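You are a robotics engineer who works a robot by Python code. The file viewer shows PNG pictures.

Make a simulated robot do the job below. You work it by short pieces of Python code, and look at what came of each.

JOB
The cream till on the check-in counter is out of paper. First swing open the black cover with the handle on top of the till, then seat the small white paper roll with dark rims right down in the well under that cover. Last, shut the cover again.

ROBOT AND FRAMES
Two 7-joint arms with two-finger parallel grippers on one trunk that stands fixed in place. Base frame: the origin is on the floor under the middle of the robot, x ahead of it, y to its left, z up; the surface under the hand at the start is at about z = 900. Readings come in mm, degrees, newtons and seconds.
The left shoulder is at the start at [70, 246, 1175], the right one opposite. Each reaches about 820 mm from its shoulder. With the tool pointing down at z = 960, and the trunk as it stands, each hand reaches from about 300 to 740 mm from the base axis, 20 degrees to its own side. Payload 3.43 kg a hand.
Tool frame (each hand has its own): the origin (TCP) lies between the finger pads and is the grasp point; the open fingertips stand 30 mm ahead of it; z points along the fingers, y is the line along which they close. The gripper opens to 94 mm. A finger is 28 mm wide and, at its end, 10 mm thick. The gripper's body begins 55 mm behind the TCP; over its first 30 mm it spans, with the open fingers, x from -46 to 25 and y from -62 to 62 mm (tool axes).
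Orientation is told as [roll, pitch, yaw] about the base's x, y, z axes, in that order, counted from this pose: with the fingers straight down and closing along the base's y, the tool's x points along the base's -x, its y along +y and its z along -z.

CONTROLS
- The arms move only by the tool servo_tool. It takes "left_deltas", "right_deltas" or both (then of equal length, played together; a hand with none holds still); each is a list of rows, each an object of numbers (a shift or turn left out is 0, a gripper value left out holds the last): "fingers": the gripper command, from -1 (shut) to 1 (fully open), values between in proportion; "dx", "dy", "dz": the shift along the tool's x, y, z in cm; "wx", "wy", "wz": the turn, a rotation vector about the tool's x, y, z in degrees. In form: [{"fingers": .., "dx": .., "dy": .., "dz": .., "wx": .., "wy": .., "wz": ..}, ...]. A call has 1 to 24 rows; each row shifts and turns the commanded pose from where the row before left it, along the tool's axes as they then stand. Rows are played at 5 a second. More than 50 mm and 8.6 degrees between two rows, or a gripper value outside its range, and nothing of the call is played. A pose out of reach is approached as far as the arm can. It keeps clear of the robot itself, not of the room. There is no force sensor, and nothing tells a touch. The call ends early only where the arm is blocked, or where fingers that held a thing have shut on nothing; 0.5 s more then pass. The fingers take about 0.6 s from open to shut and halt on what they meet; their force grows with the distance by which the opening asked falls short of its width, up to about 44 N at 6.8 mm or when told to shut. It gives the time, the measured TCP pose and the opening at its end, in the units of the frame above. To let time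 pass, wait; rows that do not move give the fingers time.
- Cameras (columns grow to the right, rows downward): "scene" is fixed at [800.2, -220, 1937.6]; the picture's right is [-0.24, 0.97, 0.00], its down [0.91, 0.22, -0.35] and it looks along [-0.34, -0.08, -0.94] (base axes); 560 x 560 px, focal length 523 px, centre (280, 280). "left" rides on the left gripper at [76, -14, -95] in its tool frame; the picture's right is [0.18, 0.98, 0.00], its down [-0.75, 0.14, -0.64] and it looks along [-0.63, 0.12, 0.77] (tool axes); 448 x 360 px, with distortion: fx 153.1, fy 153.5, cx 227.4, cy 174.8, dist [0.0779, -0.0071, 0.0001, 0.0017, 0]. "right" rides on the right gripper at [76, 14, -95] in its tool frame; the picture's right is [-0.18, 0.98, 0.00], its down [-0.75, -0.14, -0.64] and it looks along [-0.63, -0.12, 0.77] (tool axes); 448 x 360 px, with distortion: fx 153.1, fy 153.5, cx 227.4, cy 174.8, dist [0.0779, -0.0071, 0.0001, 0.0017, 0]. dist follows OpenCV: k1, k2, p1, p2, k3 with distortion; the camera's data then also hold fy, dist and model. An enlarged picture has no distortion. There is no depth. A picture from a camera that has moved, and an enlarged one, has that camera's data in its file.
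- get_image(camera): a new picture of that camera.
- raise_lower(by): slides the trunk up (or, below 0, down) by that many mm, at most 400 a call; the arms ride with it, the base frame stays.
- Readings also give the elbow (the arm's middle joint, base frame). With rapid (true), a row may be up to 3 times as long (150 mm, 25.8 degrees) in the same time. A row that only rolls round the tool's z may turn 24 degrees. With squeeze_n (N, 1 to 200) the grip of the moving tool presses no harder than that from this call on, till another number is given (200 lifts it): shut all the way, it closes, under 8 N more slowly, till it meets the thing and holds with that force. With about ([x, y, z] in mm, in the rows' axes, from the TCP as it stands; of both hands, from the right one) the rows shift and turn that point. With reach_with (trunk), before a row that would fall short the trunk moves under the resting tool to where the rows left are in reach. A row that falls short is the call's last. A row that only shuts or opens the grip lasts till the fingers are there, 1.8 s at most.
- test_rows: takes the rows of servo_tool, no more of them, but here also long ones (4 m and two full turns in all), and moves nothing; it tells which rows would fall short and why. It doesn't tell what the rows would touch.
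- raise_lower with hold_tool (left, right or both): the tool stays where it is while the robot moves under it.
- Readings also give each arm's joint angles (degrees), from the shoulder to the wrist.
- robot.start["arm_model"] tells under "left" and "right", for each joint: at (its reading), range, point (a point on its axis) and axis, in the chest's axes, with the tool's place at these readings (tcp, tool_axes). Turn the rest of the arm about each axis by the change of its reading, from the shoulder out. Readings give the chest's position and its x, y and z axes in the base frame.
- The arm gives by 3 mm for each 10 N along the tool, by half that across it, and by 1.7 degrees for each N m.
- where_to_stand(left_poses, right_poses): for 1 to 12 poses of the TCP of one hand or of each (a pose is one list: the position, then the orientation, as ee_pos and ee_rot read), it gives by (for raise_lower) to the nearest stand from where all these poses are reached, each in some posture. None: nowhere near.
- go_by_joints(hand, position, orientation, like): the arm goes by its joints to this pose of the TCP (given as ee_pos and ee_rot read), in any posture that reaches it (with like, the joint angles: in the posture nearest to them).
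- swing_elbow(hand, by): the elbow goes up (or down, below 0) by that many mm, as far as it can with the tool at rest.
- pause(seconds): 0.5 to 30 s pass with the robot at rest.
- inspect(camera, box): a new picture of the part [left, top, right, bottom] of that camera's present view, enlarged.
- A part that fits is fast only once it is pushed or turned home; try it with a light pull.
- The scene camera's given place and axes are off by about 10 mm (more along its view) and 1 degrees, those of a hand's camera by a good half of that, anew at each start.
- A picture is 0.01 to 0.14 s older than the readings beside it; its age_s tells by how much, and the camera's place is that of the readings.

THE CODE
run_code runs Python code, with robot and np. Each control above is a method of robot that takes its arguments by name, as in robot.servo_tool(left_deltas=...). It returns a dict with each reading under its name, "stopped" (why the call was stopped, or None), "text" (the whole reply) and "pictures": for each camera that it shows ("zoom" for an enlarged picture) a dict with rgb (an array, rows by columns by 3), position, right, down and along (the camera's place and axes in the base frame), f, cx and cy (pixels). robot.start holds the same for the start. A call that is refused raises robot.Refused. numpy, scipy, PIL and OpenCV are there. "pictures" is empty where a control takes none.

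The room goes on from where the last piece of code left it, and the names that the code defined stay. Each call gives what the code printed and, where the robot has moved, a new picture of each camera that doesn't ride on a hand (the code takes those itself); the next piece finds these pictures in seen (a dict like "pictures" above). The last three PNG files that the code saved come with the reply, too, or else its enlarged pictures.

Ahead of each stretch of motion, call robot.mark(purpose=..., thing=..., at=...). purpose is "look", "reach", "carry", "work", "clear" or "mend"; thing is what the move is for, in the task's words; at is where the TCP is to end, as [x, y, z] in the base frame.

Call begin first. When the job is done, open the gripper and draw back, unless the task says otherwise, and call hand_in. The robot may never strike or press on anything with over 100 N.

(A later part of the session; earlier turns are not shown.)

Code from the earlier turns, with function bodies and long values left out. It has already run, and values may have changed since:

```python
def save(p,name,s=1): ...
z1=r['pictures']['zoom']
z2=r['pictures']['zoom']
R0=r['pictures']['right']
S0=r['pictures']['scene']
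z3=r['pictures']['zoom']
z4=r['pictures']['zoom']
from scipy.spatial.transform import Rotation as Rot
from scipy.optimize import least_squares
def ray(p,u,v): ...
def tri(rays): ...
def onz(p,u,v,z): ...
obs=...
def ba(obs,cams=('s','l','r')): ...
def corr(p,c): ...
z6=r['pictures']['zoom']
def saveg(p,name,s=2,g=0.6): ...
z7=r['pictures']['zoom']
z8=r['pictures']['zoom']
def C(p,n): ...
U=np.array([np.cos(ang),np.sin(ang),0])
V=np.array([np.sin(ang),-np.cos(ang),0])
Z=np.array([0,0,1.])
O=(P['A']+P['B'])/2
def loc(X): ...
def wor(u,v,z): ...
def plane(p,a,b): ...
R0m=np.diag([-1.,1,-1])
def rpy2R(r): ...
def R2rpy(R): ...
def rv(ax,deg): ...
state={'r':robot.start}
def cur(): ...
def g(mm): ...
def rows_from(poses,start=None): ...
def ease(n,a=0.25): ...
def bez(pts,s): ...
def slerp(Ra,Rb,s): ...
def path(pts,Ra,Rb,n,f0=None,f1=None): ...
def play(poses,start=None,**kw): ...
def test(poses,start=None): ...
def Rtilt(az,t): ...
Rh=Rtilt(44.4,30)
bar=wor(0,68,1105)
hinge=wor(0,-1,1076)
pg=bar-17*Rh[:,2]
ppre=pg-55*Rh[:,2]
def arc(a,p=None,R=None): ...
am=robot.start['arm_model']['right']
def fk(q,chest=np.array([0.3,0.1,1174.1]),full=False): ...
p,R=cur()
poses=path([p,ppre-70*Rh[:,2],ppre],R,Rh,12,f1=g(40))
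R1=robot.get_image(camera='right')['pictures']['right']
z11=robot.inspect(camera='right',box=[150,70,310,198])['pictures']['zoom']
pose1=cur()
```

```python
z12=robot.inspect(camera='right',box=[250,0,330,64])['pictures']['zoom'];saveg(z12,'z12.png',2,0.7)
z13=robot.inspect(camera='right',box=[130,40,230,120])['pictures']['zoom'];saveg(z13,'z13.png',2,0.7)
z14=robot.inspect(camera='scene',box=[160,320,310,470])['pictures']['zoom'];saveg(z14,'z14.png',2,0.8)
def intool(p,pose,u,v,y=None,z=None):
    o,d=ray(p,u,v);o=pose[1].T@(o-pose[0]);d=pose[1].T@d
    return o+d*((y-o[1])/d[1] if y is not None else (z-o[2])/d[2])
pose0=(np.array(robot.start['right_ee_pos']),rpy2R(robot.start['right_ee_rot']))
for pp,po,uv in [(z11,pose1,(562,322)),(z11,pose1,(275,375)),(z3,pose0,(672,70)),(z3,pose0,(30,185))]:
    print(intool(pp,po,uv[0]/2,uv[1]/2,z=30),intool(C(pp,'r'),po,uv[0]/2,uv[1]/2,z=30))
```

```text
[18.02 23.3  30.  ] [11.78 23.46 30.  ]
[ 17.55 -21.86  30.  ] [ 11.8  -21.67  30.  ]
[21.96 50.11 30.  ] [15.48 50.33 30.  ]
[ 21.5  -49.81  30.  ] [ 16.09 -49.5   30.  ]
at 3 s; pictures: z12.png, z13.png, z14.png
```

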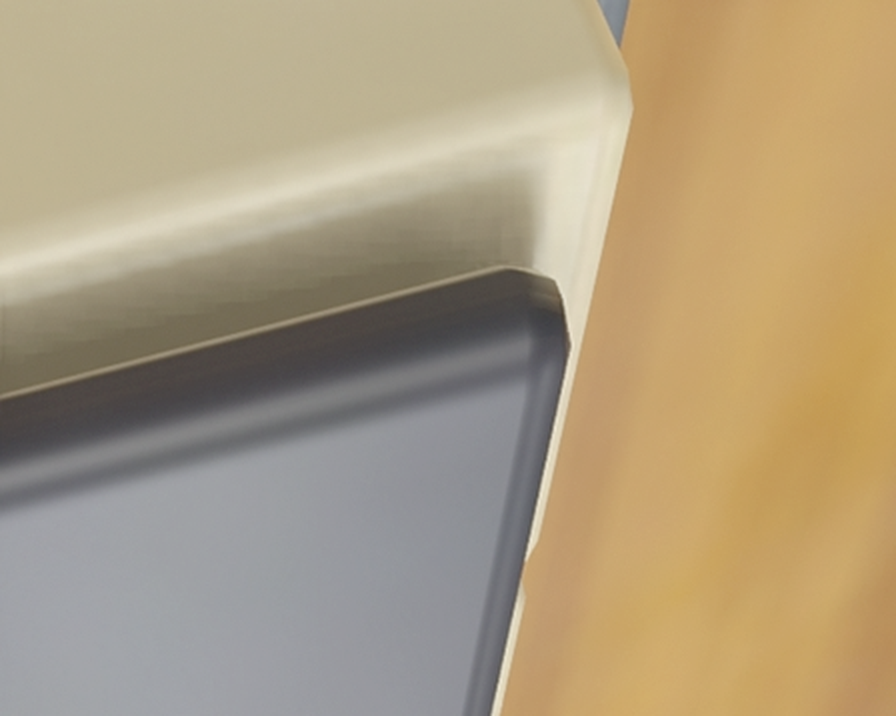

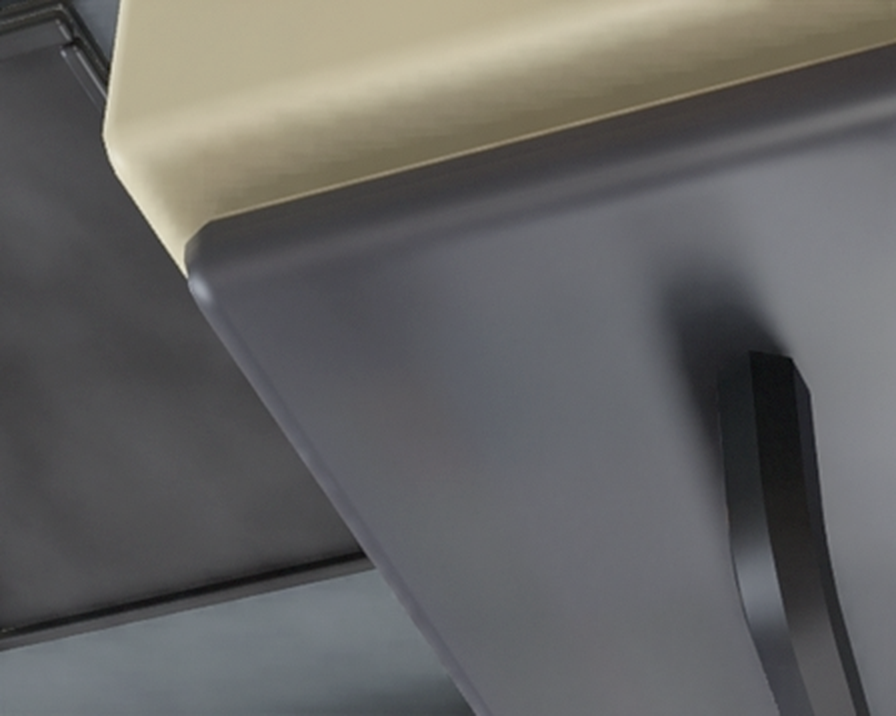

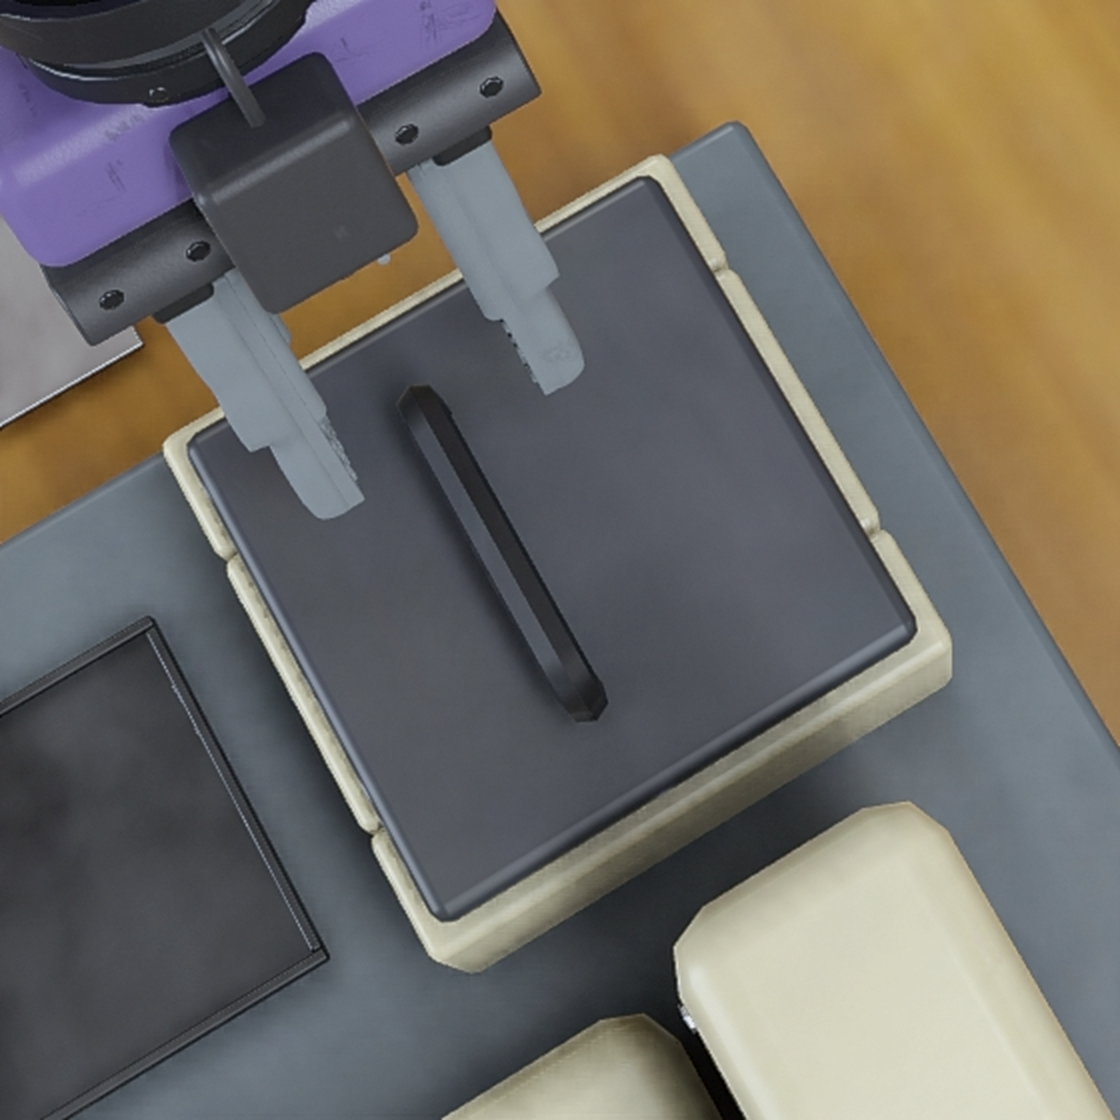

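```python
obs['A']=[('s',z1,645/2,183/2),('l',z4,290/2,208/2),('r',z8,624/2,372/2),('r',z12,548/2,345/2)]
obs['D']=[('s',z1,195/2,445/2),('l',z6,15/2,293/2),('r',z13,200/2,290/2)]
obs['B']=[('s',z1,908/2,630/2),('l',z4,635/2,447/2),('r',z11,714/2,331/2)]
obs['C']=[('s',z1,443/2,912/2),('l',z6,622/2,651/2)]
obs['n1']=obs['n1'][:2]+[('r',z8,708/2,372/2),('r',z12,524/2,575/2)]
toolobs=[('r',z11,pose1,562/2,322/2,1,20.0,1),('r',z11,pose1,275/2,375/2,1,20.0,-1),
 ('r',z3,pose0,672/2,70/2,1,46.9,1),('r',z3,pose0,30/2,185/2,1,46.9,-1),
 ('s',z14,pose1,545/2,394/2,-1,20,1),('s',z14,pose1,364/2,499/2,-1,20,-1)]
def ba2(obs,cams=('s','l','r')):
    keys=list(obs)
    X0=np.array([tri([ray(*a[1:]) for a in obs[k]])[0] for k in keys])
    sig={'s':(8,.7),'l':(3.5,.4),'r':(3.5,.4)}
    def f(x):
        res=[]
        c={n:x[6*i:6*i+6] for i,n in enumerate(cams)}
        xf,e,zf,zf2=x[18:22]
        X=x[22:].reshape(-1,3);D=dict(zip(keys,X))
        for k,Pk in zip(keys,X):
            for n,p,u,v in obs[k]:
                o,d=ray(corr(p,c[n]),u,v)
                res+=list(np.cross(Pk-o,d)/(0.5+(0.002*np.linalg.norm(Pk-o) if n!='s' else 0)))
        for n,p,po,u,v,sx,h,sy in toolobs:
            Pk=po[0]+po[1]@np.array([sx*xf,sy*(h+e),zf if h>40 else zf2]);o,d=ray(corr(p,c[n]),u,v);res+=list(np.cross(Pk-o,d)/0.6)
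        res+=[(xf-8)/4,e/1.0,(zf-30)/1.0,(zf2-33)/6]
        zs=np.array([D[k][2] for k in 'ABCD']);res+=list((zs-zs.mean())/0.3)
        zs=np.array([D[k][2] for k in ('sc1','sc2','sc3','g1','g2','g3')]);res+=list((zs-zs.mean())/0.5)
        for n in cams: res+=list(c[n][:3]/sig[n][0])+list(c[n][3:]/sig[n][1])
        return np.array(res)
    s=least_squares(f,np.r_[np.zeros(18),8,0,30,33,X0.ravel()])
    c={n:s.x[6*i:6*i+6] for i,n in enumerate(cams)}
    print('finger',s.x[18:22],'cost',s.cost,len(s.fun))
    return c,dict(zip(keys,s.x[22:].reshape(-1,3))),s
cc,P,s=ba2(obs);print(cc)
for k in P: print(k,P[k],loc(P[k]))
n1,d1=plane(C(z7,'s'),(411/2,347/2),(606/2,700/2))
for uv in [(250,392),(370,462),(480,530)]:
    o,d=ray(C(z6,'l'),uv[0]/2,uv[1]/2);X=o+d*(d1-n1@o)/(n1@d);print('bar',X.round(1),loc(X).round(1))
zb=X[2]
for uv in [(391,240),(412,310),(436,390)]: print(loc(onz(C(z11,'r'),uv[0]/2,uv[1]/2,zb)))
```

```text
finger [14.39  0.69 29.86 22.9 ] cost 22.914930768521632 158
{'s': array([-2.79,  5.33, -5.08, -0.07, -0.24, -0.14]), 'l': array([-2.76, -4.88, -4.92,  0.26, -0.13,  0.29]), 'r': array([ 0.27,  2.39,  9.1 , -0.78, -0.07,  0.37])}
A [ 624.68 -327.01 1081.43] [ -59.11    3.5  1081.43]
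B [ 705.79 -246.06 1081.51] [  55.48    2.41 1081.51]
C [ 785.91 -327.4  1081.47] [  55.82  116.59 1081.47]
D [ 705.09 -407.7  1081.53] [ -58.11  117.41 1081.53]
sc1 [ 662.06 -466.93  908.67] [-130.29  129.62  908.67]
sc2 [ 799.2  -607.07  908.81] [-130.36  325.7   908.81]
sc3 [ 507.46 -619.31  908.7 ] [-347.37  130.33  908.7 ]
g1 [ 661.97 -508.65  908.74] [-159.54  159.37  908.74]
g2 [ 760.   -606.97  908.73] [-158.3   298.2   908.73]
g3 [ 549.98 -619.64  908.74] [-317.21  160.31  908.74]
rolltop [ 692.81 -561.15  963.96] [-174.25  218.46  963.96]
n1 [ 637.5  -306.15 1071.21] [ -35.35   -2.43 1071.21]
n2 [ 686.72 -258.26 1074.4 ] [  33.32   -2.21 1074.4 ]
bar [ 698.7 -347.  1105.6] [ -20.2   69.6 1105.6]
bar [ 713.  -332.9 1105.3] [  -0.1   69.5 1105.3]
bar [ 727.1 -318.9 1105.7] [  19.8   69.4 1105.7]
[ -24.9    70.46 1105.67]
[  -5.65   70.52 1105.67]
[  23.03   70.61 1105.67]
at 3 s; pictures: none, as the robot has not moved
```

```python
r=robot.get_image(camera='right');print(r['text']);print([k for k in r])
print(z11['position'],z12['position'],R1['position'],r['pictures']['right']['position'],pose1[0]+pose1[1]@np.array([76,14,-95]))
print(R0['position'],pose0[0]+pose0[1]@np.array([76,14,-95]),robot.start['pictures']['right']['position'])
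print({k:v for k,v in z11.items() if k!='rgb'})
```

```text
taken
['stopped', 'text', 'taken', 'pictures']
[ 593.  -427.2 1210.9] [ 593.  -427.2 1210.9] [ 593.  -427.2 1210.9] [ 593.  -427.2 1210.9] [ 593.39 -427.52 1209.21]
[ 315.  -422.5 1353.1] [ 316.47 -422.37 1355.16] [ 315.  -422.5 1353.1]
{'position': array([ 593. , -427.2, 1210.9]), 'right': array([-0.57,  0.81,  0.09]), 'down': array([0.34, 0.13, 0.93]), 'along': array([ 0.75,  0.57, -0.35]), 'f': 437.8, 'cx': 217.3, 'cy': 290.9, 'age_s': 0.119}
at 3 s; pictures: none, as the robot has not moved
```

```python
r=robot.pause(seconds=0.5);state['r']=r;print(r['text'])
def campose(p):
    M=np.array([p['right'],p['down'],p['along']]).T
    M0=np.array([R0['right'],R0['down'],R0['along']]).T
    Rr=M@M0.T@pose0[1];u,_,vt=np.linalg.svd(Rr);Rr=u@vt
    return np.array(p['position'])-Rr@(pose0[1].T@(R0['position']-pose0[0])),Rr
print(campose(z11)[0],R2rpy(campose(z11)[1]))
q=robot.get_image(camera='right')['pictures']['right'];print(q['position'])
```

```text
time_s: 3.6
left_ee_pos: [493.2, 8.6, 1309.3]
left_ee_rot: [-0.1, -0.1, 0.0]
left_finger_gap: 94.1
left_joint angles: [150.3, -5.4, 42.7, 53.5, 27.3, -124.7, 81.1]
left_elbow: [230.1, 198.2, 1408.4]
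right_ee_pos: [684.2, -358.2, 1164.7]
right_ee_rot: [0.2, -29.9, 44.3]
right_finger_gap: 40.0
right_joint angles: [131.4, 11.4, -16.7, 47.2, 58.2, -85.4, -45.8]
right_elbow: [299.1, -310.5, 1340.8]
trunk travel left (down, up): [-755.0, 85.0]
chest position: [0.4, 0.1, 1173.6]
chest axes: [[1.0, 0.0, -0.0001], [0.0, 1.0, 0.0001], [0.0001, -0.0001, 1.0]]
[ 683.61 -357.39 1169.06] [  0.26 -29.99  44.36]
[ 593.2 -427.2 1210.9]
at 4 s; pictures: scene
```

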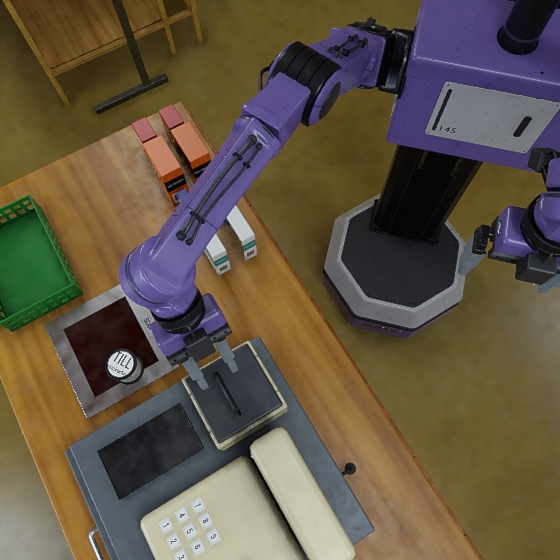

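```python
def ba3(obs,toolobs,poses,extra=None):
    # poses: list of (camera position as given, tcp pose read)
    cams=('s','l','r');keys=list(obs);npo=len(poses)
    X0=np.array([tri([ray(*a[1:]) for a in obs[k]])[0] for k in keys])
    sig={'s':(8,.7),'l':(3.5,.4),'r':(3.5,.4)}
    def idx(p): return int(np.argmin([np.linalg.norm(np.array(p['position'])-a[0]) for a in poses]))
    def cam(n,p,c,dp):
        if n=='r':
            i=idx(p);p=dict(p);p['position']=poses[i][1][0]+dp[i]+poses[i][1][1]@np.array([76,14,-95.])
        return corr(p,c[n])
    def f(x):
        res=[];c={n:x[6*i:6*i+6] for i,n in enumerate(cams)}
        xf,e,zf=x[18:21];dp=x[21:21+3*npo].reshape(-1,3)
        X=x[21+3*npo:].reshape(-1,3);D=dict(zip(keys,X))
        for k,Pk in zip(keys,X):
            for n,p,u,v in obs[k]:
                o,d=ray(cam(n,p,c,dp),u,v)
                res+=list(np.cross(Pk-o,d)/(0.5+(0.002*np.linalg.norm(Pk-o) if n!='s' else 0)))
        for n,p,i,u,v,sx,h,sy in toolobs:
            po=poses[i][1]
            Pk=po[0]+dp[i]+po[1]@np.array([sx*xf,sy*(h+e),zf]);o,d=ray(cam(n,p,c,dp),u,v);res+=list(np.cross(Pk-o,d)/0.6)
        res+=[(xf-10)/4,e/1.0,(zf-30)/1.0]
        for i,(cp,po) in enumerate(poses):
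            res+=list(dp[i]/1.3)+list((po[0]+dp[i]+po[1]@np.array([76,14,-95.])-cp)/1.5)
        zs=np.array([D[k][2] for k in 'ABCD']);res+=list((zs-zs.mean())/0.3)
        zs=np.array([D[k][2] for k in ('sc1','sc2','sc3','g1','g2','g3')]);res+=list((zs-zs.mean())/0.5)
        for n in cams: res+=list(c[n][:3]/sig[n][0])+list(c[n][3:]/sig[n][1])
        return np.array(res)
    s=least_squares(f,np.r_[np.zeros(18),10,0,30,np.zeros(3*npo),X0.ravel()])
    c={n:s.x[6*i:6*i+6] for i,n in enumerate(cams)};dp=s.x[21:21+3*npo].reshape(-1,3)
    print('finger',s.x[18:21],'cost',s.cost,len(s.fun),'dp',dp)
    return c,dict(zip(keys,s.x[21+3*npo:].reshape(-1,3))),dp,(lambda p,n:cam(n,p,c,dp))
toolobs=[('r',z11,1,562/2,322/2,1,20.0,1),('r',z11,1,275/2,375/2,1,20.0,-1),
 ('r',z3,0,672/2,70/2,1,46.9,1),('r',z3,0,30/2,185/2,1,46.9,-1),
 ('s',z14,1,545/2,394/2,-1,20,1),('s',z14,1,364/2,499/2,-1,20,-1)]
PO=[(R0['position'],pose0),(z11['position'],pose1)]
cc,P,dp,CF=ba3(obs,toolobs,PO);print(cc)
for k in P: print(k,P[k],loc(P[k]))
n1,d1=plane(C(z7,'s'),(411/2,347/2),(606/2,700/2))
for uv in [(250,392),(370,462),(480,530)]:
    o,d=ray(C(z6,'l'),uv[0]/2,uv[1]/2);X=o+d*(d1-n1@o)/(n1@d);print('bar',X.round(1),loc(X).round(1))
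zb=X[2]
for uv in [(391,240),(412,310),(436,390)]: print(loc(onz(CF(z11,'r'),uv[0]/2,uv[1]/2,zb)))
def onu(p,u,v,uu):
    o,d=ray(p,u,v);return o+d*(uu-(o-O)@U)/(d@U)
def onv(p,u,v,vv):
    o,d=ray(p,u,v);return o+d*(vv-(o-O)@V)/(d@V)
ua=loc(P['A'])[0]-0.7
print('cover side',[loc(onu(CF(z12,'r'),u/2,v/2,ua)) for u,v in [(300,318),(318,390),(565,320)]])
print('housing edge',[loc(onu(CF(z12,'r'),u/2,v/2,ua-4.5)) for u,v in [(300,190),(630,100)]])
```

```text
finger [11.85  0.95 29.48] cost 18.247380897287364 169 dp [[-0.56  0.24 -0.54]
 [ 0.11  0.05  0.37]]
{'s': array([ 0.12,  6.82, -4.25, -0.11, -0.39, -0.23]), 'l': array([-1.88, -4.89, -3.89,  0.27, -0.01,  0.25]), 'r': array([ 1.05,  2.91, 11.27, -0.52, -0.1 ,  0.28])}
A [ 626.19 -325.86 1079.39] [ -57.22    3.73 1079.39]
B [ 707.16 -244.71 1079.42] [  57.4     2.41 1079.42]
C [ 787.53 -325.9  1079.41] [  58.02  116.64 1079.41]
D [ 706.79 -406.47 1079.46] [ -56.04  117.72 1079.46]
sc1 [ 663.96 -466.33  905.66] [-128.52  130.52  905.66]
sc2 [ 801.66 -606.58  905.78] [-128.26  327.07  905.78]
sc3 [ 509.38 -619.43  905.69] [-346.08  131.76  905.69]
g1 [ 663.96 -508.15  905.73] [-157.78  160.4   905.73]
g2 [ 762.38 -606.55  905.72] [-156.3   299.57  905.72]
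g3 [ 551.98 -619.67  905.73] [-315.8   161.73  905.73]
rolltop [ 694.92 -560.55  961.34] [-172.32  219.5   961.34]
n1 [ 638.98 -304.99 1069.26] [ -33.47   -2.23 1069.26]
n2 [ 688.13 -256.91 1072.48] [  35.28   -2.19 1072.48]
bar [ 700.2 -345.7 1103.8] [ -18.2   69.7 1103.8]
bar [ 714.5 -331.6 1103.5] [   1.8   69.6 1103.5]
bar [ 728.6 -317.5 1103.9] [  21.8   69.4 1103.9]
[ -23.19   70.55 1103.87]
[  -4.11   70.59 1103.87]
[  24.27   70.64 1103.87]
cover side [array([ -57.92,   17.87, 1072.37]), array([ -57.92,   18.15, 1079.6 ]), array([ -57.92,    2.62, 1078.7 ])]
housing edge [array([ -62.42,   17.47, 1067.73]), array([ -62.42,   -2.99, 1067.23])]
at 4 s; pictures: none, as the robot has not moved
```

```python
O=(P['A']+P['B'])/2;O[2]=0
ang=np.radians(44.9);U=np.array([np.cos(ang),np.sin(ang),0]);V=np.array([np.sin(ang),-np.cos(ang),0])
Rh=Rtilt(44.9,30)
bar=wor(0,67.2,1103.7);hinge=wor(0,-0.5,1075)
pg=bar-16*Rh[:,2]
print(bar,pg)
robot.mark(purpose='reach',thing='handle of the black cover',at=[float(x) for x in pg])
p,R=cur()
poses=path([p,pg],R,Rh,5,f1=g(30))+[(pg,Rh,-1)]
r=play(poses,squeeze_n=20)
R2=robot.get_image(camera='right')['pictures']['right'];saveg(R2,'r.png',2,0.9)
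z15=robot.inspect(camera='right',box=[170,90,290,186])['pictures']['zoom'];saveg(z15,'z15.png',2,0.8)
z16=robot.inspect(camera='scene',box=[160,320,310,470])['pictures']['zoom'];saveg(z16,'z16.png',2,0.8)
pose2=cur();print(pose2[1].T@(R2['position']-pose2[0]))
```

```text
[ 714.11 -332.89 1103.7 ] [ 708.44 -338.53 1117.56]
None | {'time_s': 6.3, 'right_ee_pos': [709.3, -338.4, 1119.6], 'right_ee_rot': [0.0, -29.7, 45.0], 'right_finger_gap': 9.7, 'right_joint angles': [123.4, 10.5, -14.4, 41.8, 58.0, -81.8, -46.6], 'right_elbow': [322.4, -308.3, 1306.5], "right joints allow a turn about the tool's z of": [220.0, -130.0], 'chest position': [-1.0, 0.1, 1174.4]}
err [0.86 0.13 2.04] [-0.05  0.3  -0.09] loc [  -7.3    67.71 1119.6 ]
[ 76.8   15.77 -95.27]
at 6 s; pictures: scene, r.png, z15.png, z16.png
```

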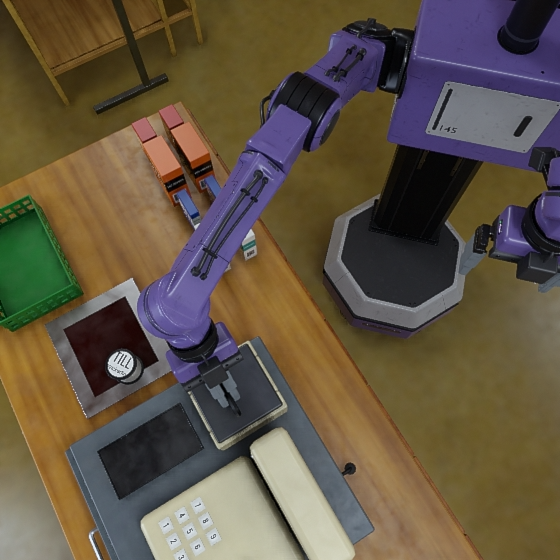

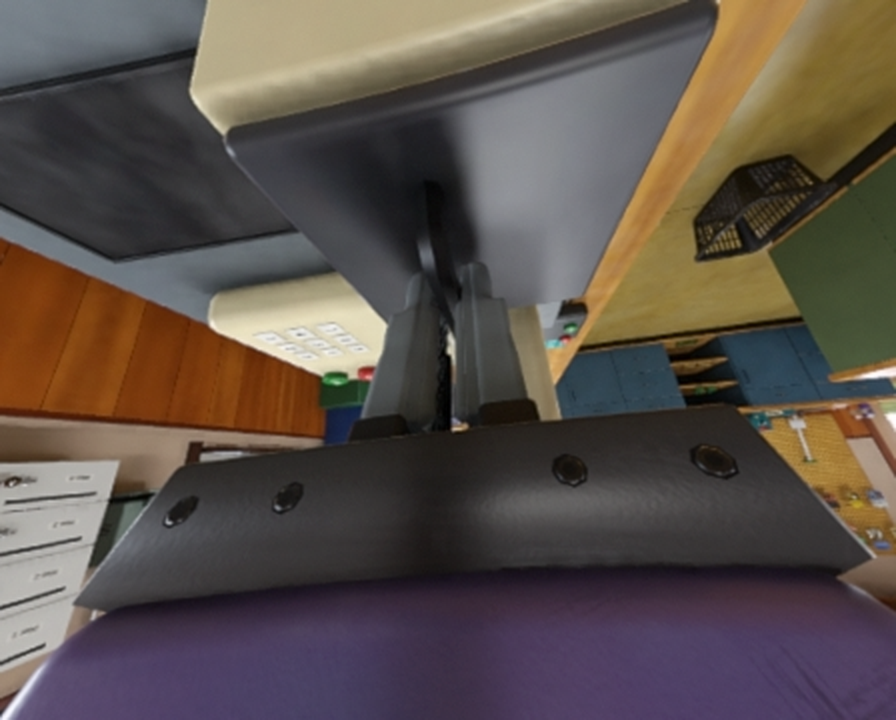

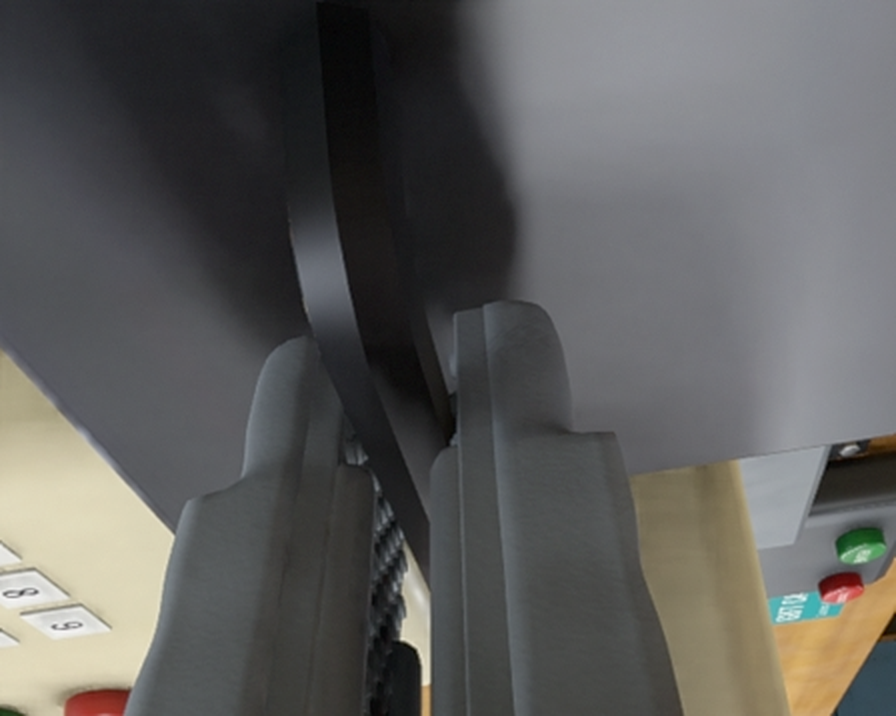

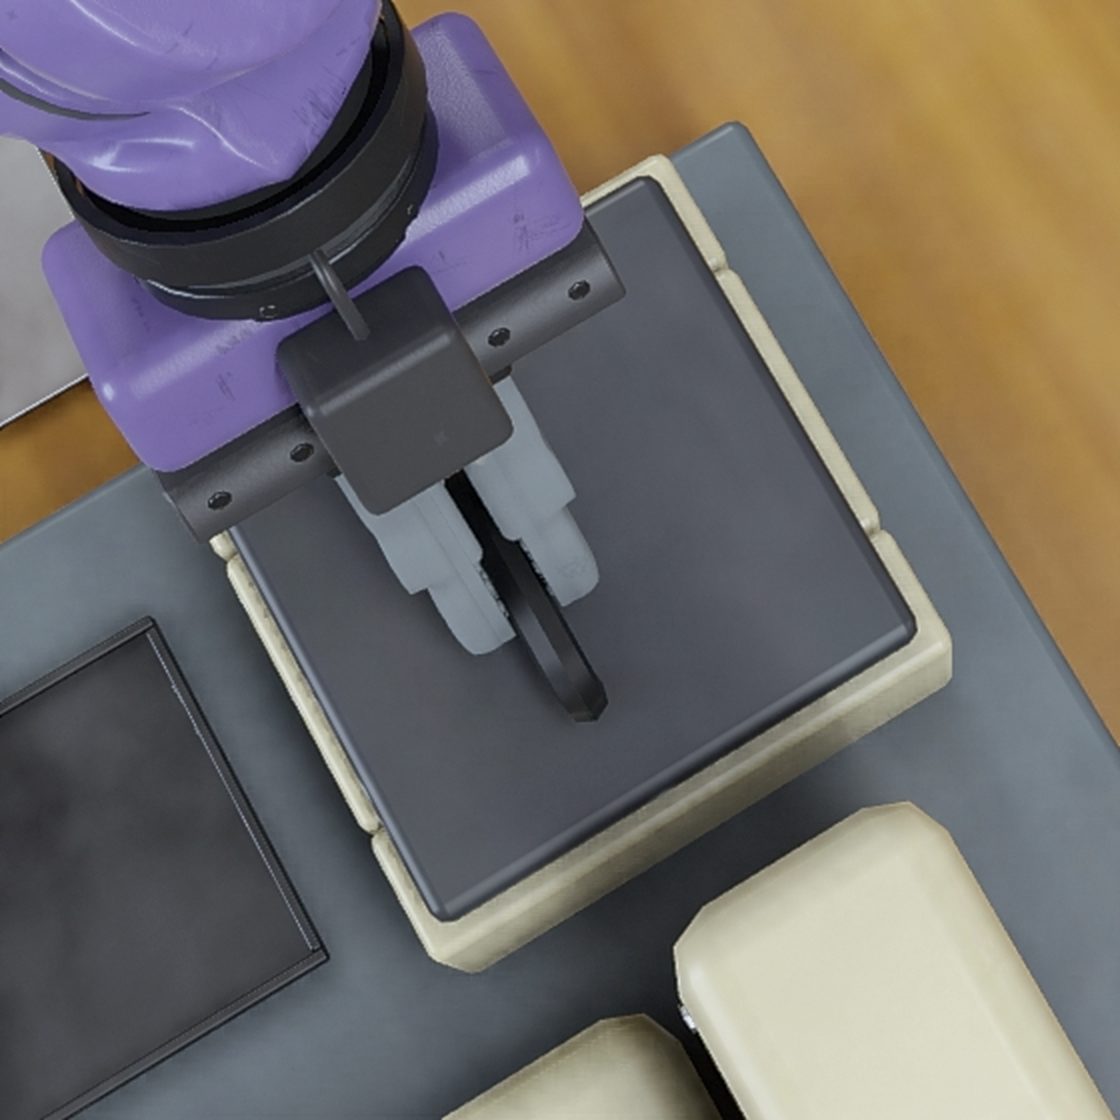

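```python
pgr,Rgr=cur()
robot.mark(purpose='work',thing='black cover, swing it open',at=[float(x) for x in arc(105,pgr,Rgr)[0]])
poses=[arc(a,pgr,Rgr) for a in (3,9,16,23,30,37,44,50,55)]
r=play(poses)
R3=robot.get_image(camera='right')['pictures']['right'];saveg(R3,'r.png',2,0.9)
z17=robot.inspect(camera='left',box=[25,105,145,205])['pictures']['zoom'];saveg(z17,'z17.png',2,0.8)
z18=robot.inspect(camera='scene',box=[160,320,310,470])['pictures']['zoom'];saveg(z18,'z18.png',2,0.8)
pose3=cur();print(pose3[1].T@(R3['position']-pose3[0]))
```

```text
None | {'time_s': 8.8, 'right_ee_pos': [664.2, -294.0, 1155.7], 'right_ee_rot': [-59.4, -16.1, 70.0], 'right_finger_gap': 9.6, 'right_joint angles': [155.7, 0.9, -1.9, 102.6, 43.3, 12.1, -116.1], 'right_elbow': [215.7, -252.4, 1428.4], "right joints allow a turn about the tool's z of": [360.0, -160.0], 'chest position': [-0.2, -1.5, 1175.9]}
err [ 1.22 -2.08 -0.76] [ 0.74  0.17 -0.29] loc [  -7.9     4.43 1155.7 ]
[ 74.98  13.78 -96.48]
at 9 s; pictures: scene, r.png, z17.png, z18.png
```

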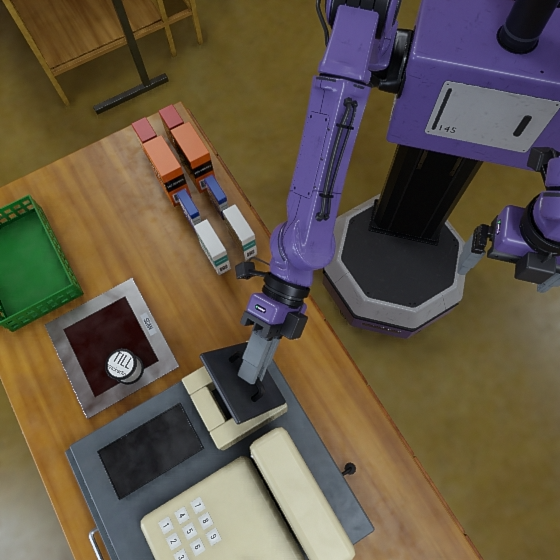

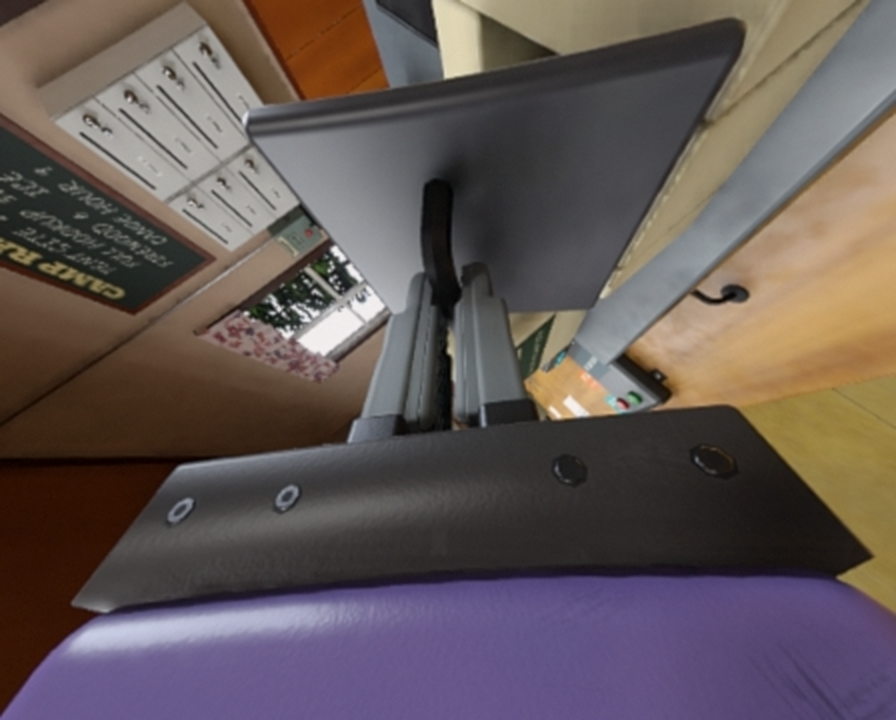

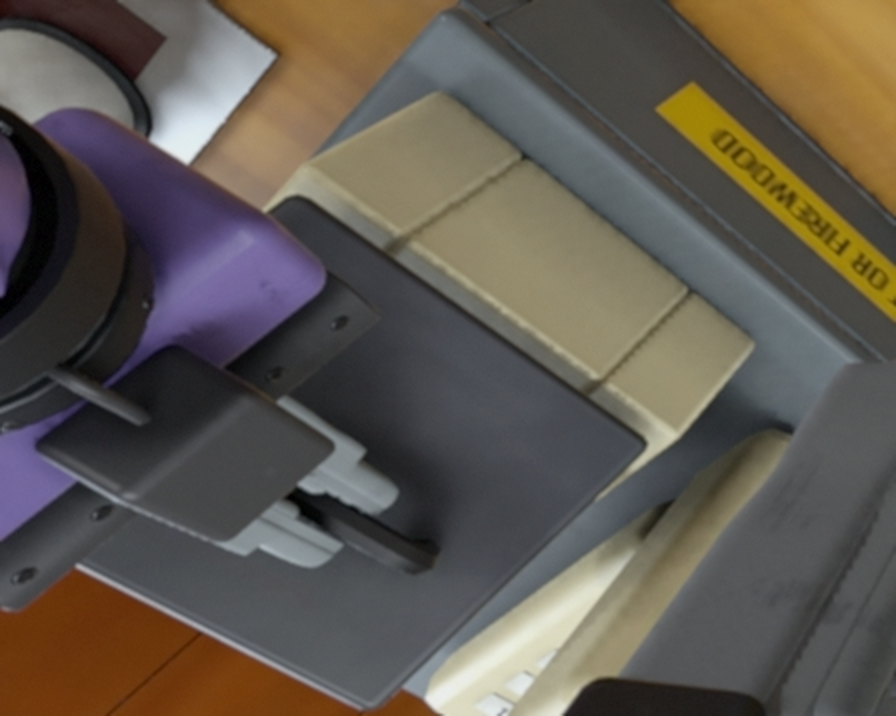

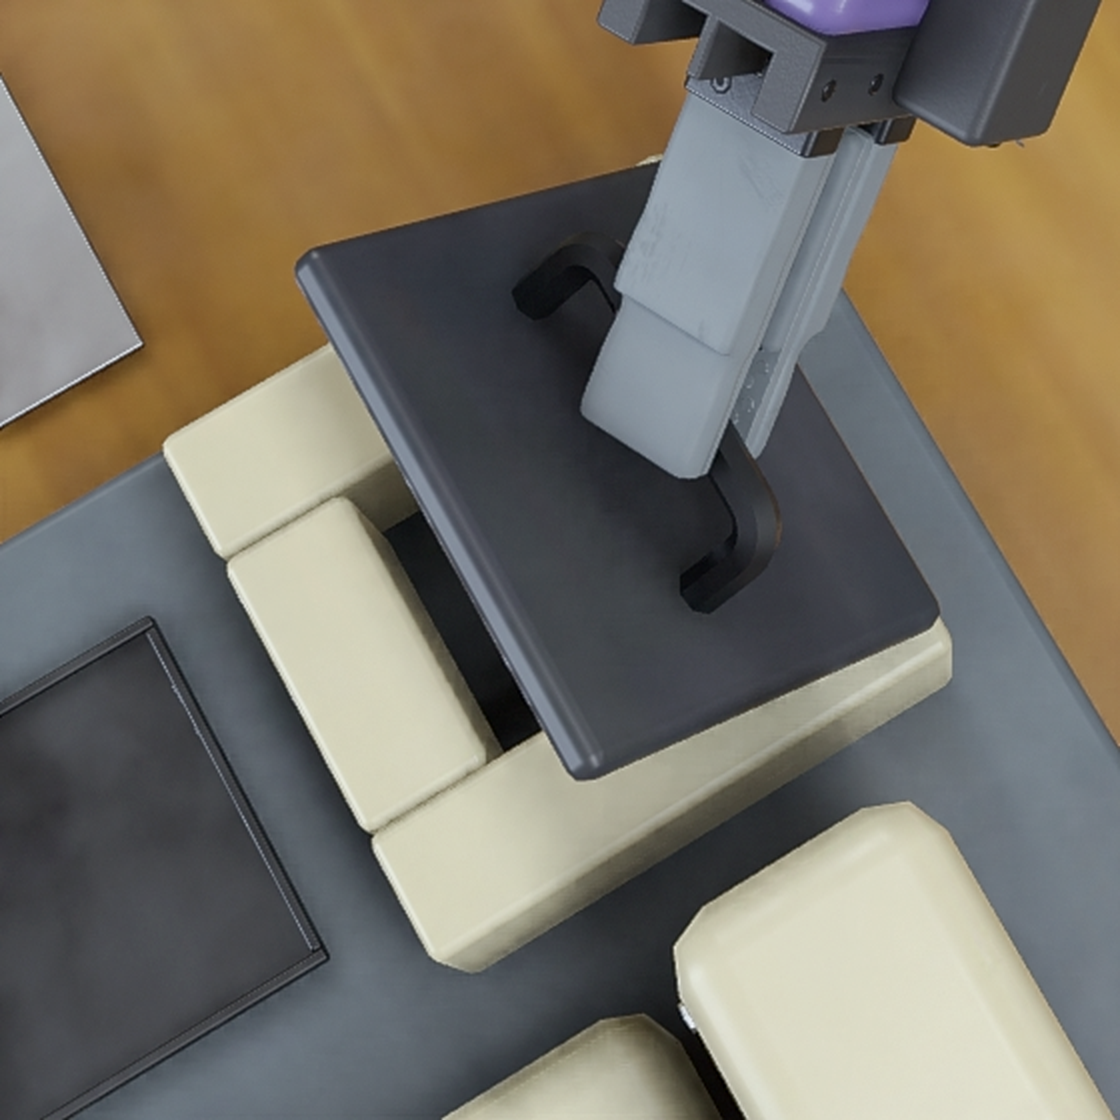

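```python
uA=-57.2;uB=57.2
print('closed: scene',[loc(onu(C(z1,'s'),u/2,v/2,uu)) for u,v,uu in [(195,445,uA),(443,912,uB),(908,630,uB)]])
z17c=dict(z4);
Bn,e=tri([ray(C(z18,'s'),934/2,617/2),ray(C(z17c,'l'),641/2,445/2)]);print('B',loc(Bn),e)
Cn,e=tri([ray(C(z18,'s'),595/2,768/2),ray(C(z17c,'l'),368/2,700/2)]);print('C',loc(Cn),e)
def handcam(p,pose,w=0.5):
    q=dict(p);q['position']=(1-w)*np.array(p['position'])+w*(pose[0]+pose[1]@np.array([76,14,-95.]));return corr(q,cc['r'])
a0=[loc(onu(handcam(R2,pose2),u/2,v/2,uu)) for u,v,uu in [(711,22,uA),(230,147,uA),(583,297,uB)]]
a1=[loc(onu(handcam(R3,pose3),u/2,v/2,uu)) for u,v,uu in [(738,45,uA),(249,128,uA),(594,307,uB)]]
print(a0,a1,sep='\n')
def hingefrom(a0,a1):
    z0=[complex(a[1],a[2]) for a in a0];z1_=[complex(a[1],a[2]) for a in a1]
    w=(z1_[1]-z1_[0])/(z0[1]-z0[0]);print('scale',abs(w),'ang',np.degrees(np.angle(w)));w/=abs(w)
    h=(np.mean(z1_[:2])-w*np.mean(z0[:2]))/(1-w);print('hinge',h,(z1_[0]-w*z0[0])/(1-w))
hingefrom(a0,a1);hingefrom([loc(P['B']),loc(P['C'])],[loc(Bn),loc(Cn)])
```

```text
closed: scene [array([ -57.2 ,  113.99, 1079.38]), array([  57.2 ,  113.94, 1081.45]), array([  57.2 ,   -0.01, 1078.61])]
B [  57.86   -6.08 1080.86] [np.float64(0.10049150157901855), np.float64(0.10049150157893018)]
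C [  56.79   70.33 1162.67] [np.float64(0.6482822800736401), np.float64(0.6482822800735831)]
[array([ -57.2 ,   -0.01, 1080.49]), array([ -57.2 ,  113.78, 1079.43]), array([  57.2 ,   -0.77, 1081.75])]
[array([ -57.2 ,   -9.85, 1081.67]), array([ -57.2 ,   65.98, 1165.45]), array([  57.2 ,  -10.87, 1079.41])]
scale 0.992978517740529 ang 48.38625764116087
hinge (-6.047830691138517+1069.688579401759j) (-6.243434043758727+1070.1350543683507j)
scale 0.9798897263743506 ang 46.95834087930713
hinge (-4.209252230143768+1072.0030350245881j) (-4.783488196335947+1073.3252815904286j)
at 9 s; pictures: none, as the robot has not moved
```

```python
hinge=wor(0,-5.3,1071)
def barat(a): return hinge+rv(-U,a)@(bar-hinge)
p3,R3m=cur();b3=barat(47.7);off=R3m.T@(b3-p3);print(off)
def hold(a,ah):
    R=rv(-U,ah)@Rh;return barat(a)-R@off,R
A=[51,57,64,71,78,85,92,98,102]
poses=[hold(a,54.5+(a-47.7)*(100-54.5)/(102-47.7)) for a in A]
robot.mark(purpose='work',thing='black cover, swing it open',at=[float(x) for x in poses[-1][0]])
r=play(poses)
R4=robot.get_image(camera='right')['pictures']['right'];saveg(R4,'r.png',2,0.9)
z19=robot.inspect(camera='right',box=[170,90,290,186])['pictures']['zoom'];saveg(z19,'z19.png',2,0.8)
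z20=robot.inspect(camera='scene',box=[160,320,310,470])['pictures']['zoom'];saveg(z20,'z20.png',2,0.8)
pose4=cur();print(pose4[1].T@(R4['position']-pose4[0]))
```

```text
[ 1.7  -0.86 19.04]
None | {'time_s': 11.2, 'right_ee_pos': [613.8, -242.9, 1132.4], 'right_ee_rot': [-98.3, 4.5, 74.4], 'right_finger_gap': 9.6, 'right_joint angles': [145.8, -12.4, 3.5, 118.7, 2.7, 84.8, -123.3], 'right_elbow': [253.0, -182.7, 1391.5], "right joints allow a turn about the tool's z of": [360.0, -10.0], 'chest position': [0.2, -1.2, 1174.3]}
err [ 1.73 -1.01  1.14] [-0.39  0.19  0.46] loc [  -7.53  -67.34 1132.4 ]
[ 76.2   13.98 -95.83]
at 11 s; pictures: scene, r.png, z19.png, z20.png
```

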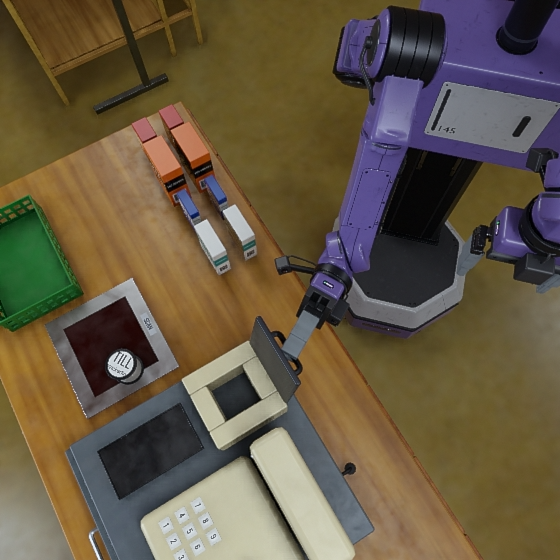

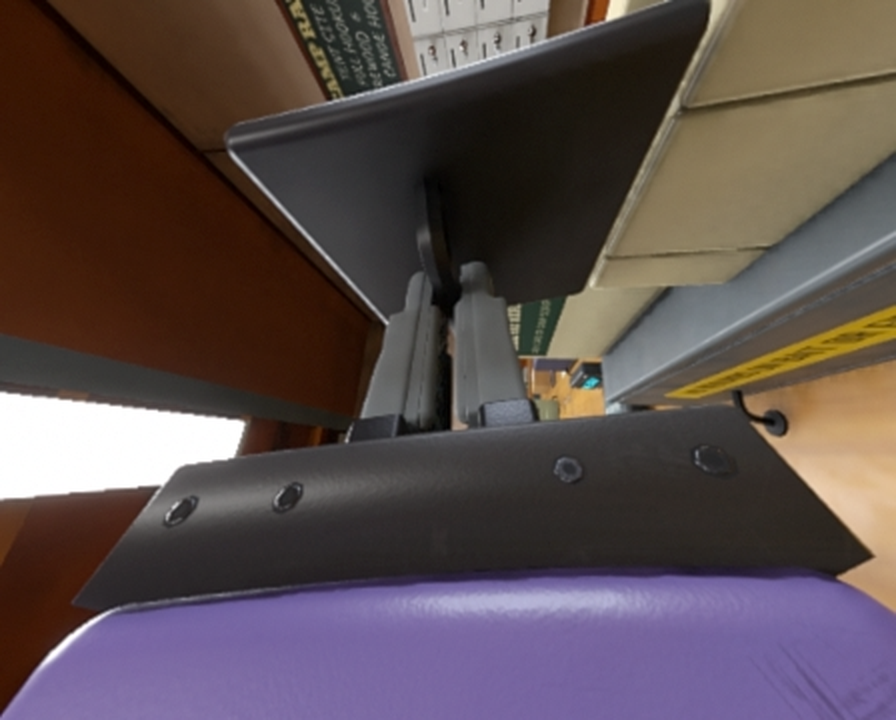

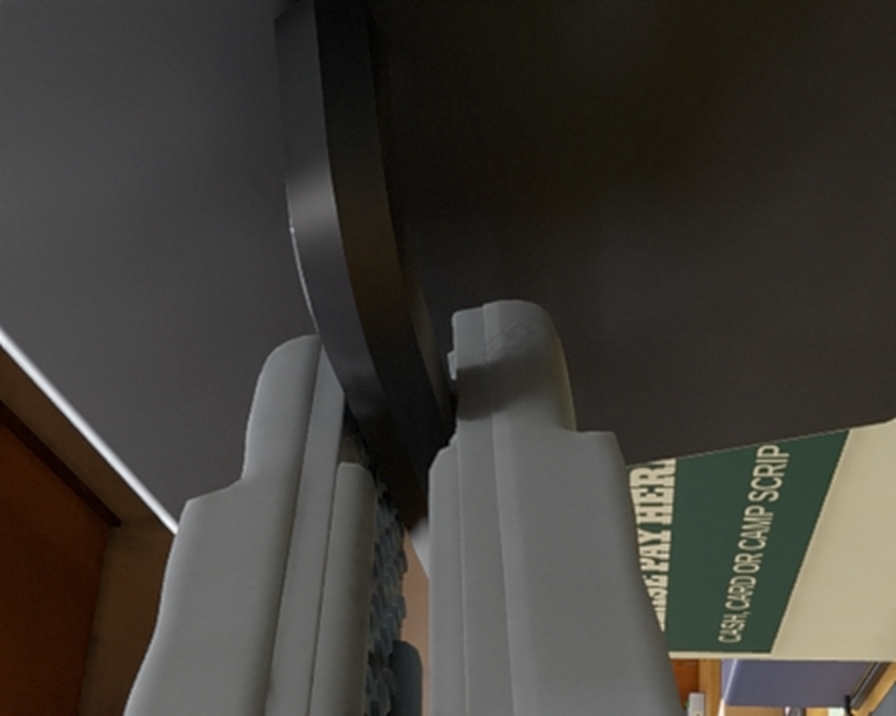

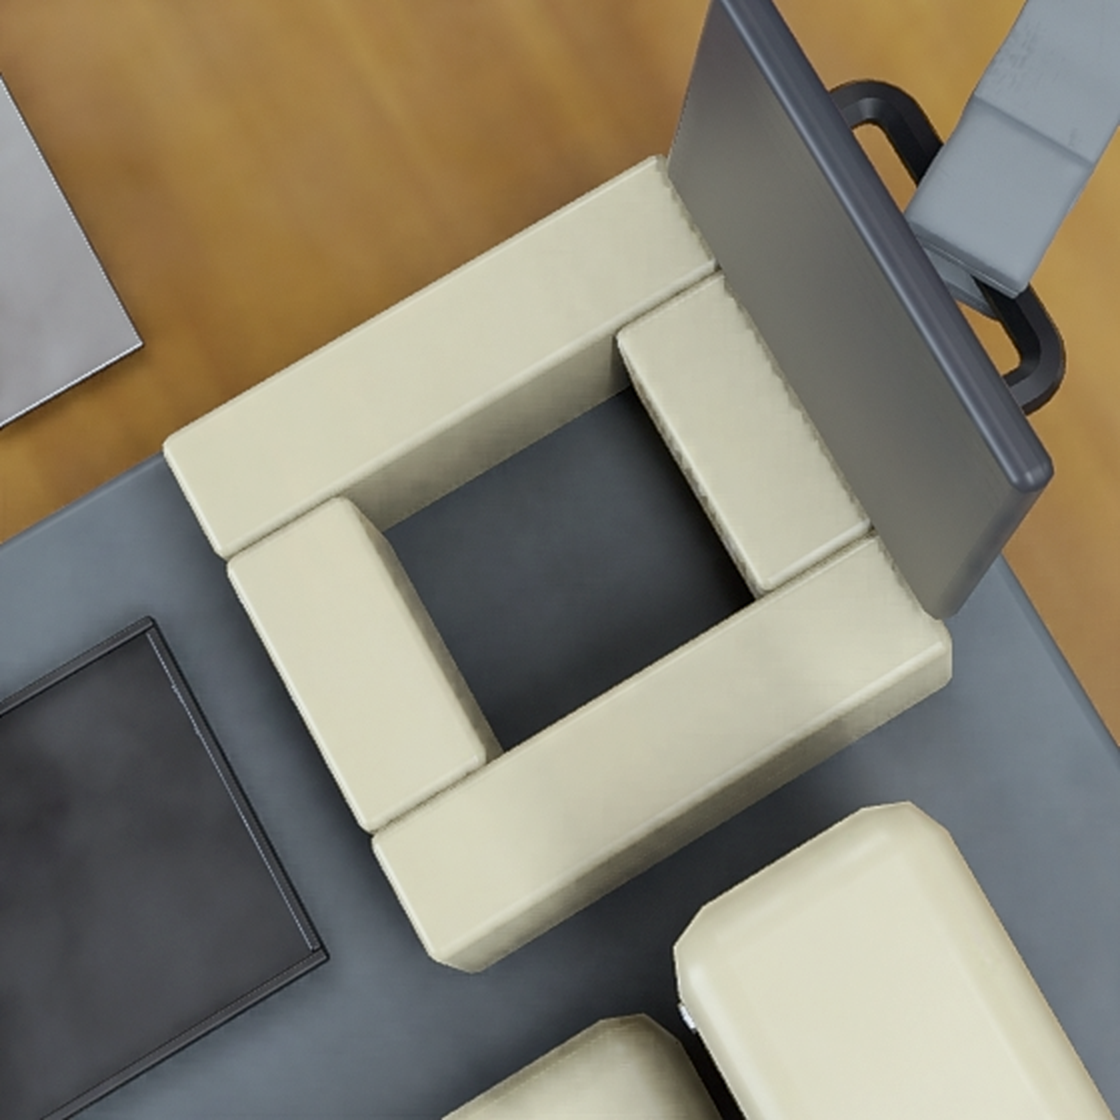

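```python
a2=[loc(onu(handcam(R4,pose4),u/2,v/2,uu)) for u,v,uu in [(703,15,uA),(231,145,uA)]]
hingefrom(a0,a2);print(a2)
print('far corner scene',loc(onu(C(z20,'s'),1049/2,468/2,uB)))
print('well',[loc(onz(C(z20,'s'),u/2,v/2,1070)) for u,v in [(347,493),(615,331),(764,597),(490,764)]])
print('outer',[loc(onz(C(z20,'s'),u/2,v/2,1070)) for u,v in [(161,440),(662,152),(952,634),(434,964)]])
print('floor',[loc(onu(C(z20,'s'),u/2,v/2,-34.3)) for u,v in [(383,531),(500,462),(630,386)]],[loc(onv(C(z20,'s'),u/2,v/2,91.5)) for u,v in [(383,531),(500,745)]])
# roll outline
def circ(pts):
    pts=np.array(pts);A=np.c_[2*pts[:,:2],np.ones(len(pts))];s=np.linalg.lstsq(A,(pts[:,:2]**2).sum(1),rcond=None)[0];return s[:2],2*np.sqrt(s[2]+s[:2]@s[:2])
top=[(156,275),(172,222),(215,187),(262,179),(310,192),(344,225),(351,270),(335,325),(290,363),(245,370),(195,355),(163,315)]
print('roll top',circ([onz(C(z2,'s'),u,v,961.3) for u,v in top]))
lab=[(174,275),(254,196),(333,272),(252,353),(197,219),(310,218),(309,329),(197,331)]
print('label',circ([onz(C(z2,'s'),u,v,961.3) for u,v in lab]))
bot=[(355,226),(385,258),(398,300),(385,350),(350,388),(305,402),(265,395),(240,380)]
for zz in (902,906,910): print('bottom',zz,circ([onz(C(z2,'s'),u,v,zz) for u,v in bot]))
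for nm,a,b in [('w1',(452,503),(458,241)),('w2',(510,475),(495,188)),('o1',(363,333),(282,60)),('b',(452,392),(403,100))]:
    X,e=tri([ray(C(S0,'s'),a[0]/2,a[1]/2),ray(CF(R0,'r'),b[0]/2,b[1]/2)]);print(nm,X,loc(X),np.round(e,1))
```

```text
scale 0.9944188536131567 ang 100.15196245912334
hinge (-4.993470178010284+1070.6070829453613j) (-5.151006716683469+1070.7414352795863j)
[array([ -57.2 ,  -15.65, 1074.08]), array([ -57.2 ,  -34.56, 1185.65])]
far corner scene [  57.2   -31.45 1194.15]
well [array([ -32.77,   90.66, 1070.  ]), array([ -33.74,   22.12, 1070.  ]), array([  34.05,   22.89, 1070.  ]), array([  34.34,   91.45, 1070.  ])]
outer [array([ -64.3 ,  120.65, 1070.  ]), array([ -63.99,   -7.21, 1070.  ]), array([  61.95,   -8.33, 1070.  ]), array([  64.29,  121.45, 1070.  ])]
floor [array([ -34.3 ,   90.5 , 1003.38]), array([ -34.3 ,   58.82, 1003.49]), array([ -34.3 ,   23.25, 1002.89])] [array([-39.03,  91.5 , 979.05]), array([ 19.6 ,  91.5 , 977.01])]
roll top (array([ 694.43, -560.8 ]), np.float64(59.38651995912825))
label (array([ 694.62, -560.95]), np.float64(48.200292119958576))
bottom 902 (array([ 694.53, -561.2 ]), np.float64(58.8553026112433))
bottom 906 (array([ 694.97, -559.87]), np.float64(58.62832540547875))
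bottom 910 (array([ 695.41, -558.55]), np.float64(58.40134819971338))
w1 [ 448.84 -431.62 1017.99] [-257.59  -50.11 1017.99] [11.8 11.8]
w2 [ 406.49 -386.63 1011.5 ] [-255.84 -111.87 1011.5 ] [12.7 12.7]
o1 [ 297.21 -549.44 1033.42] [-448.16  -73.69 1033.42] [5.2 5.2]
b [ 331.01 -460.6  1015.82] [-361.52 -112.75 1015.82] [6.7 6.7]
at 11 s; pictures: none, as the robot has not moved
```

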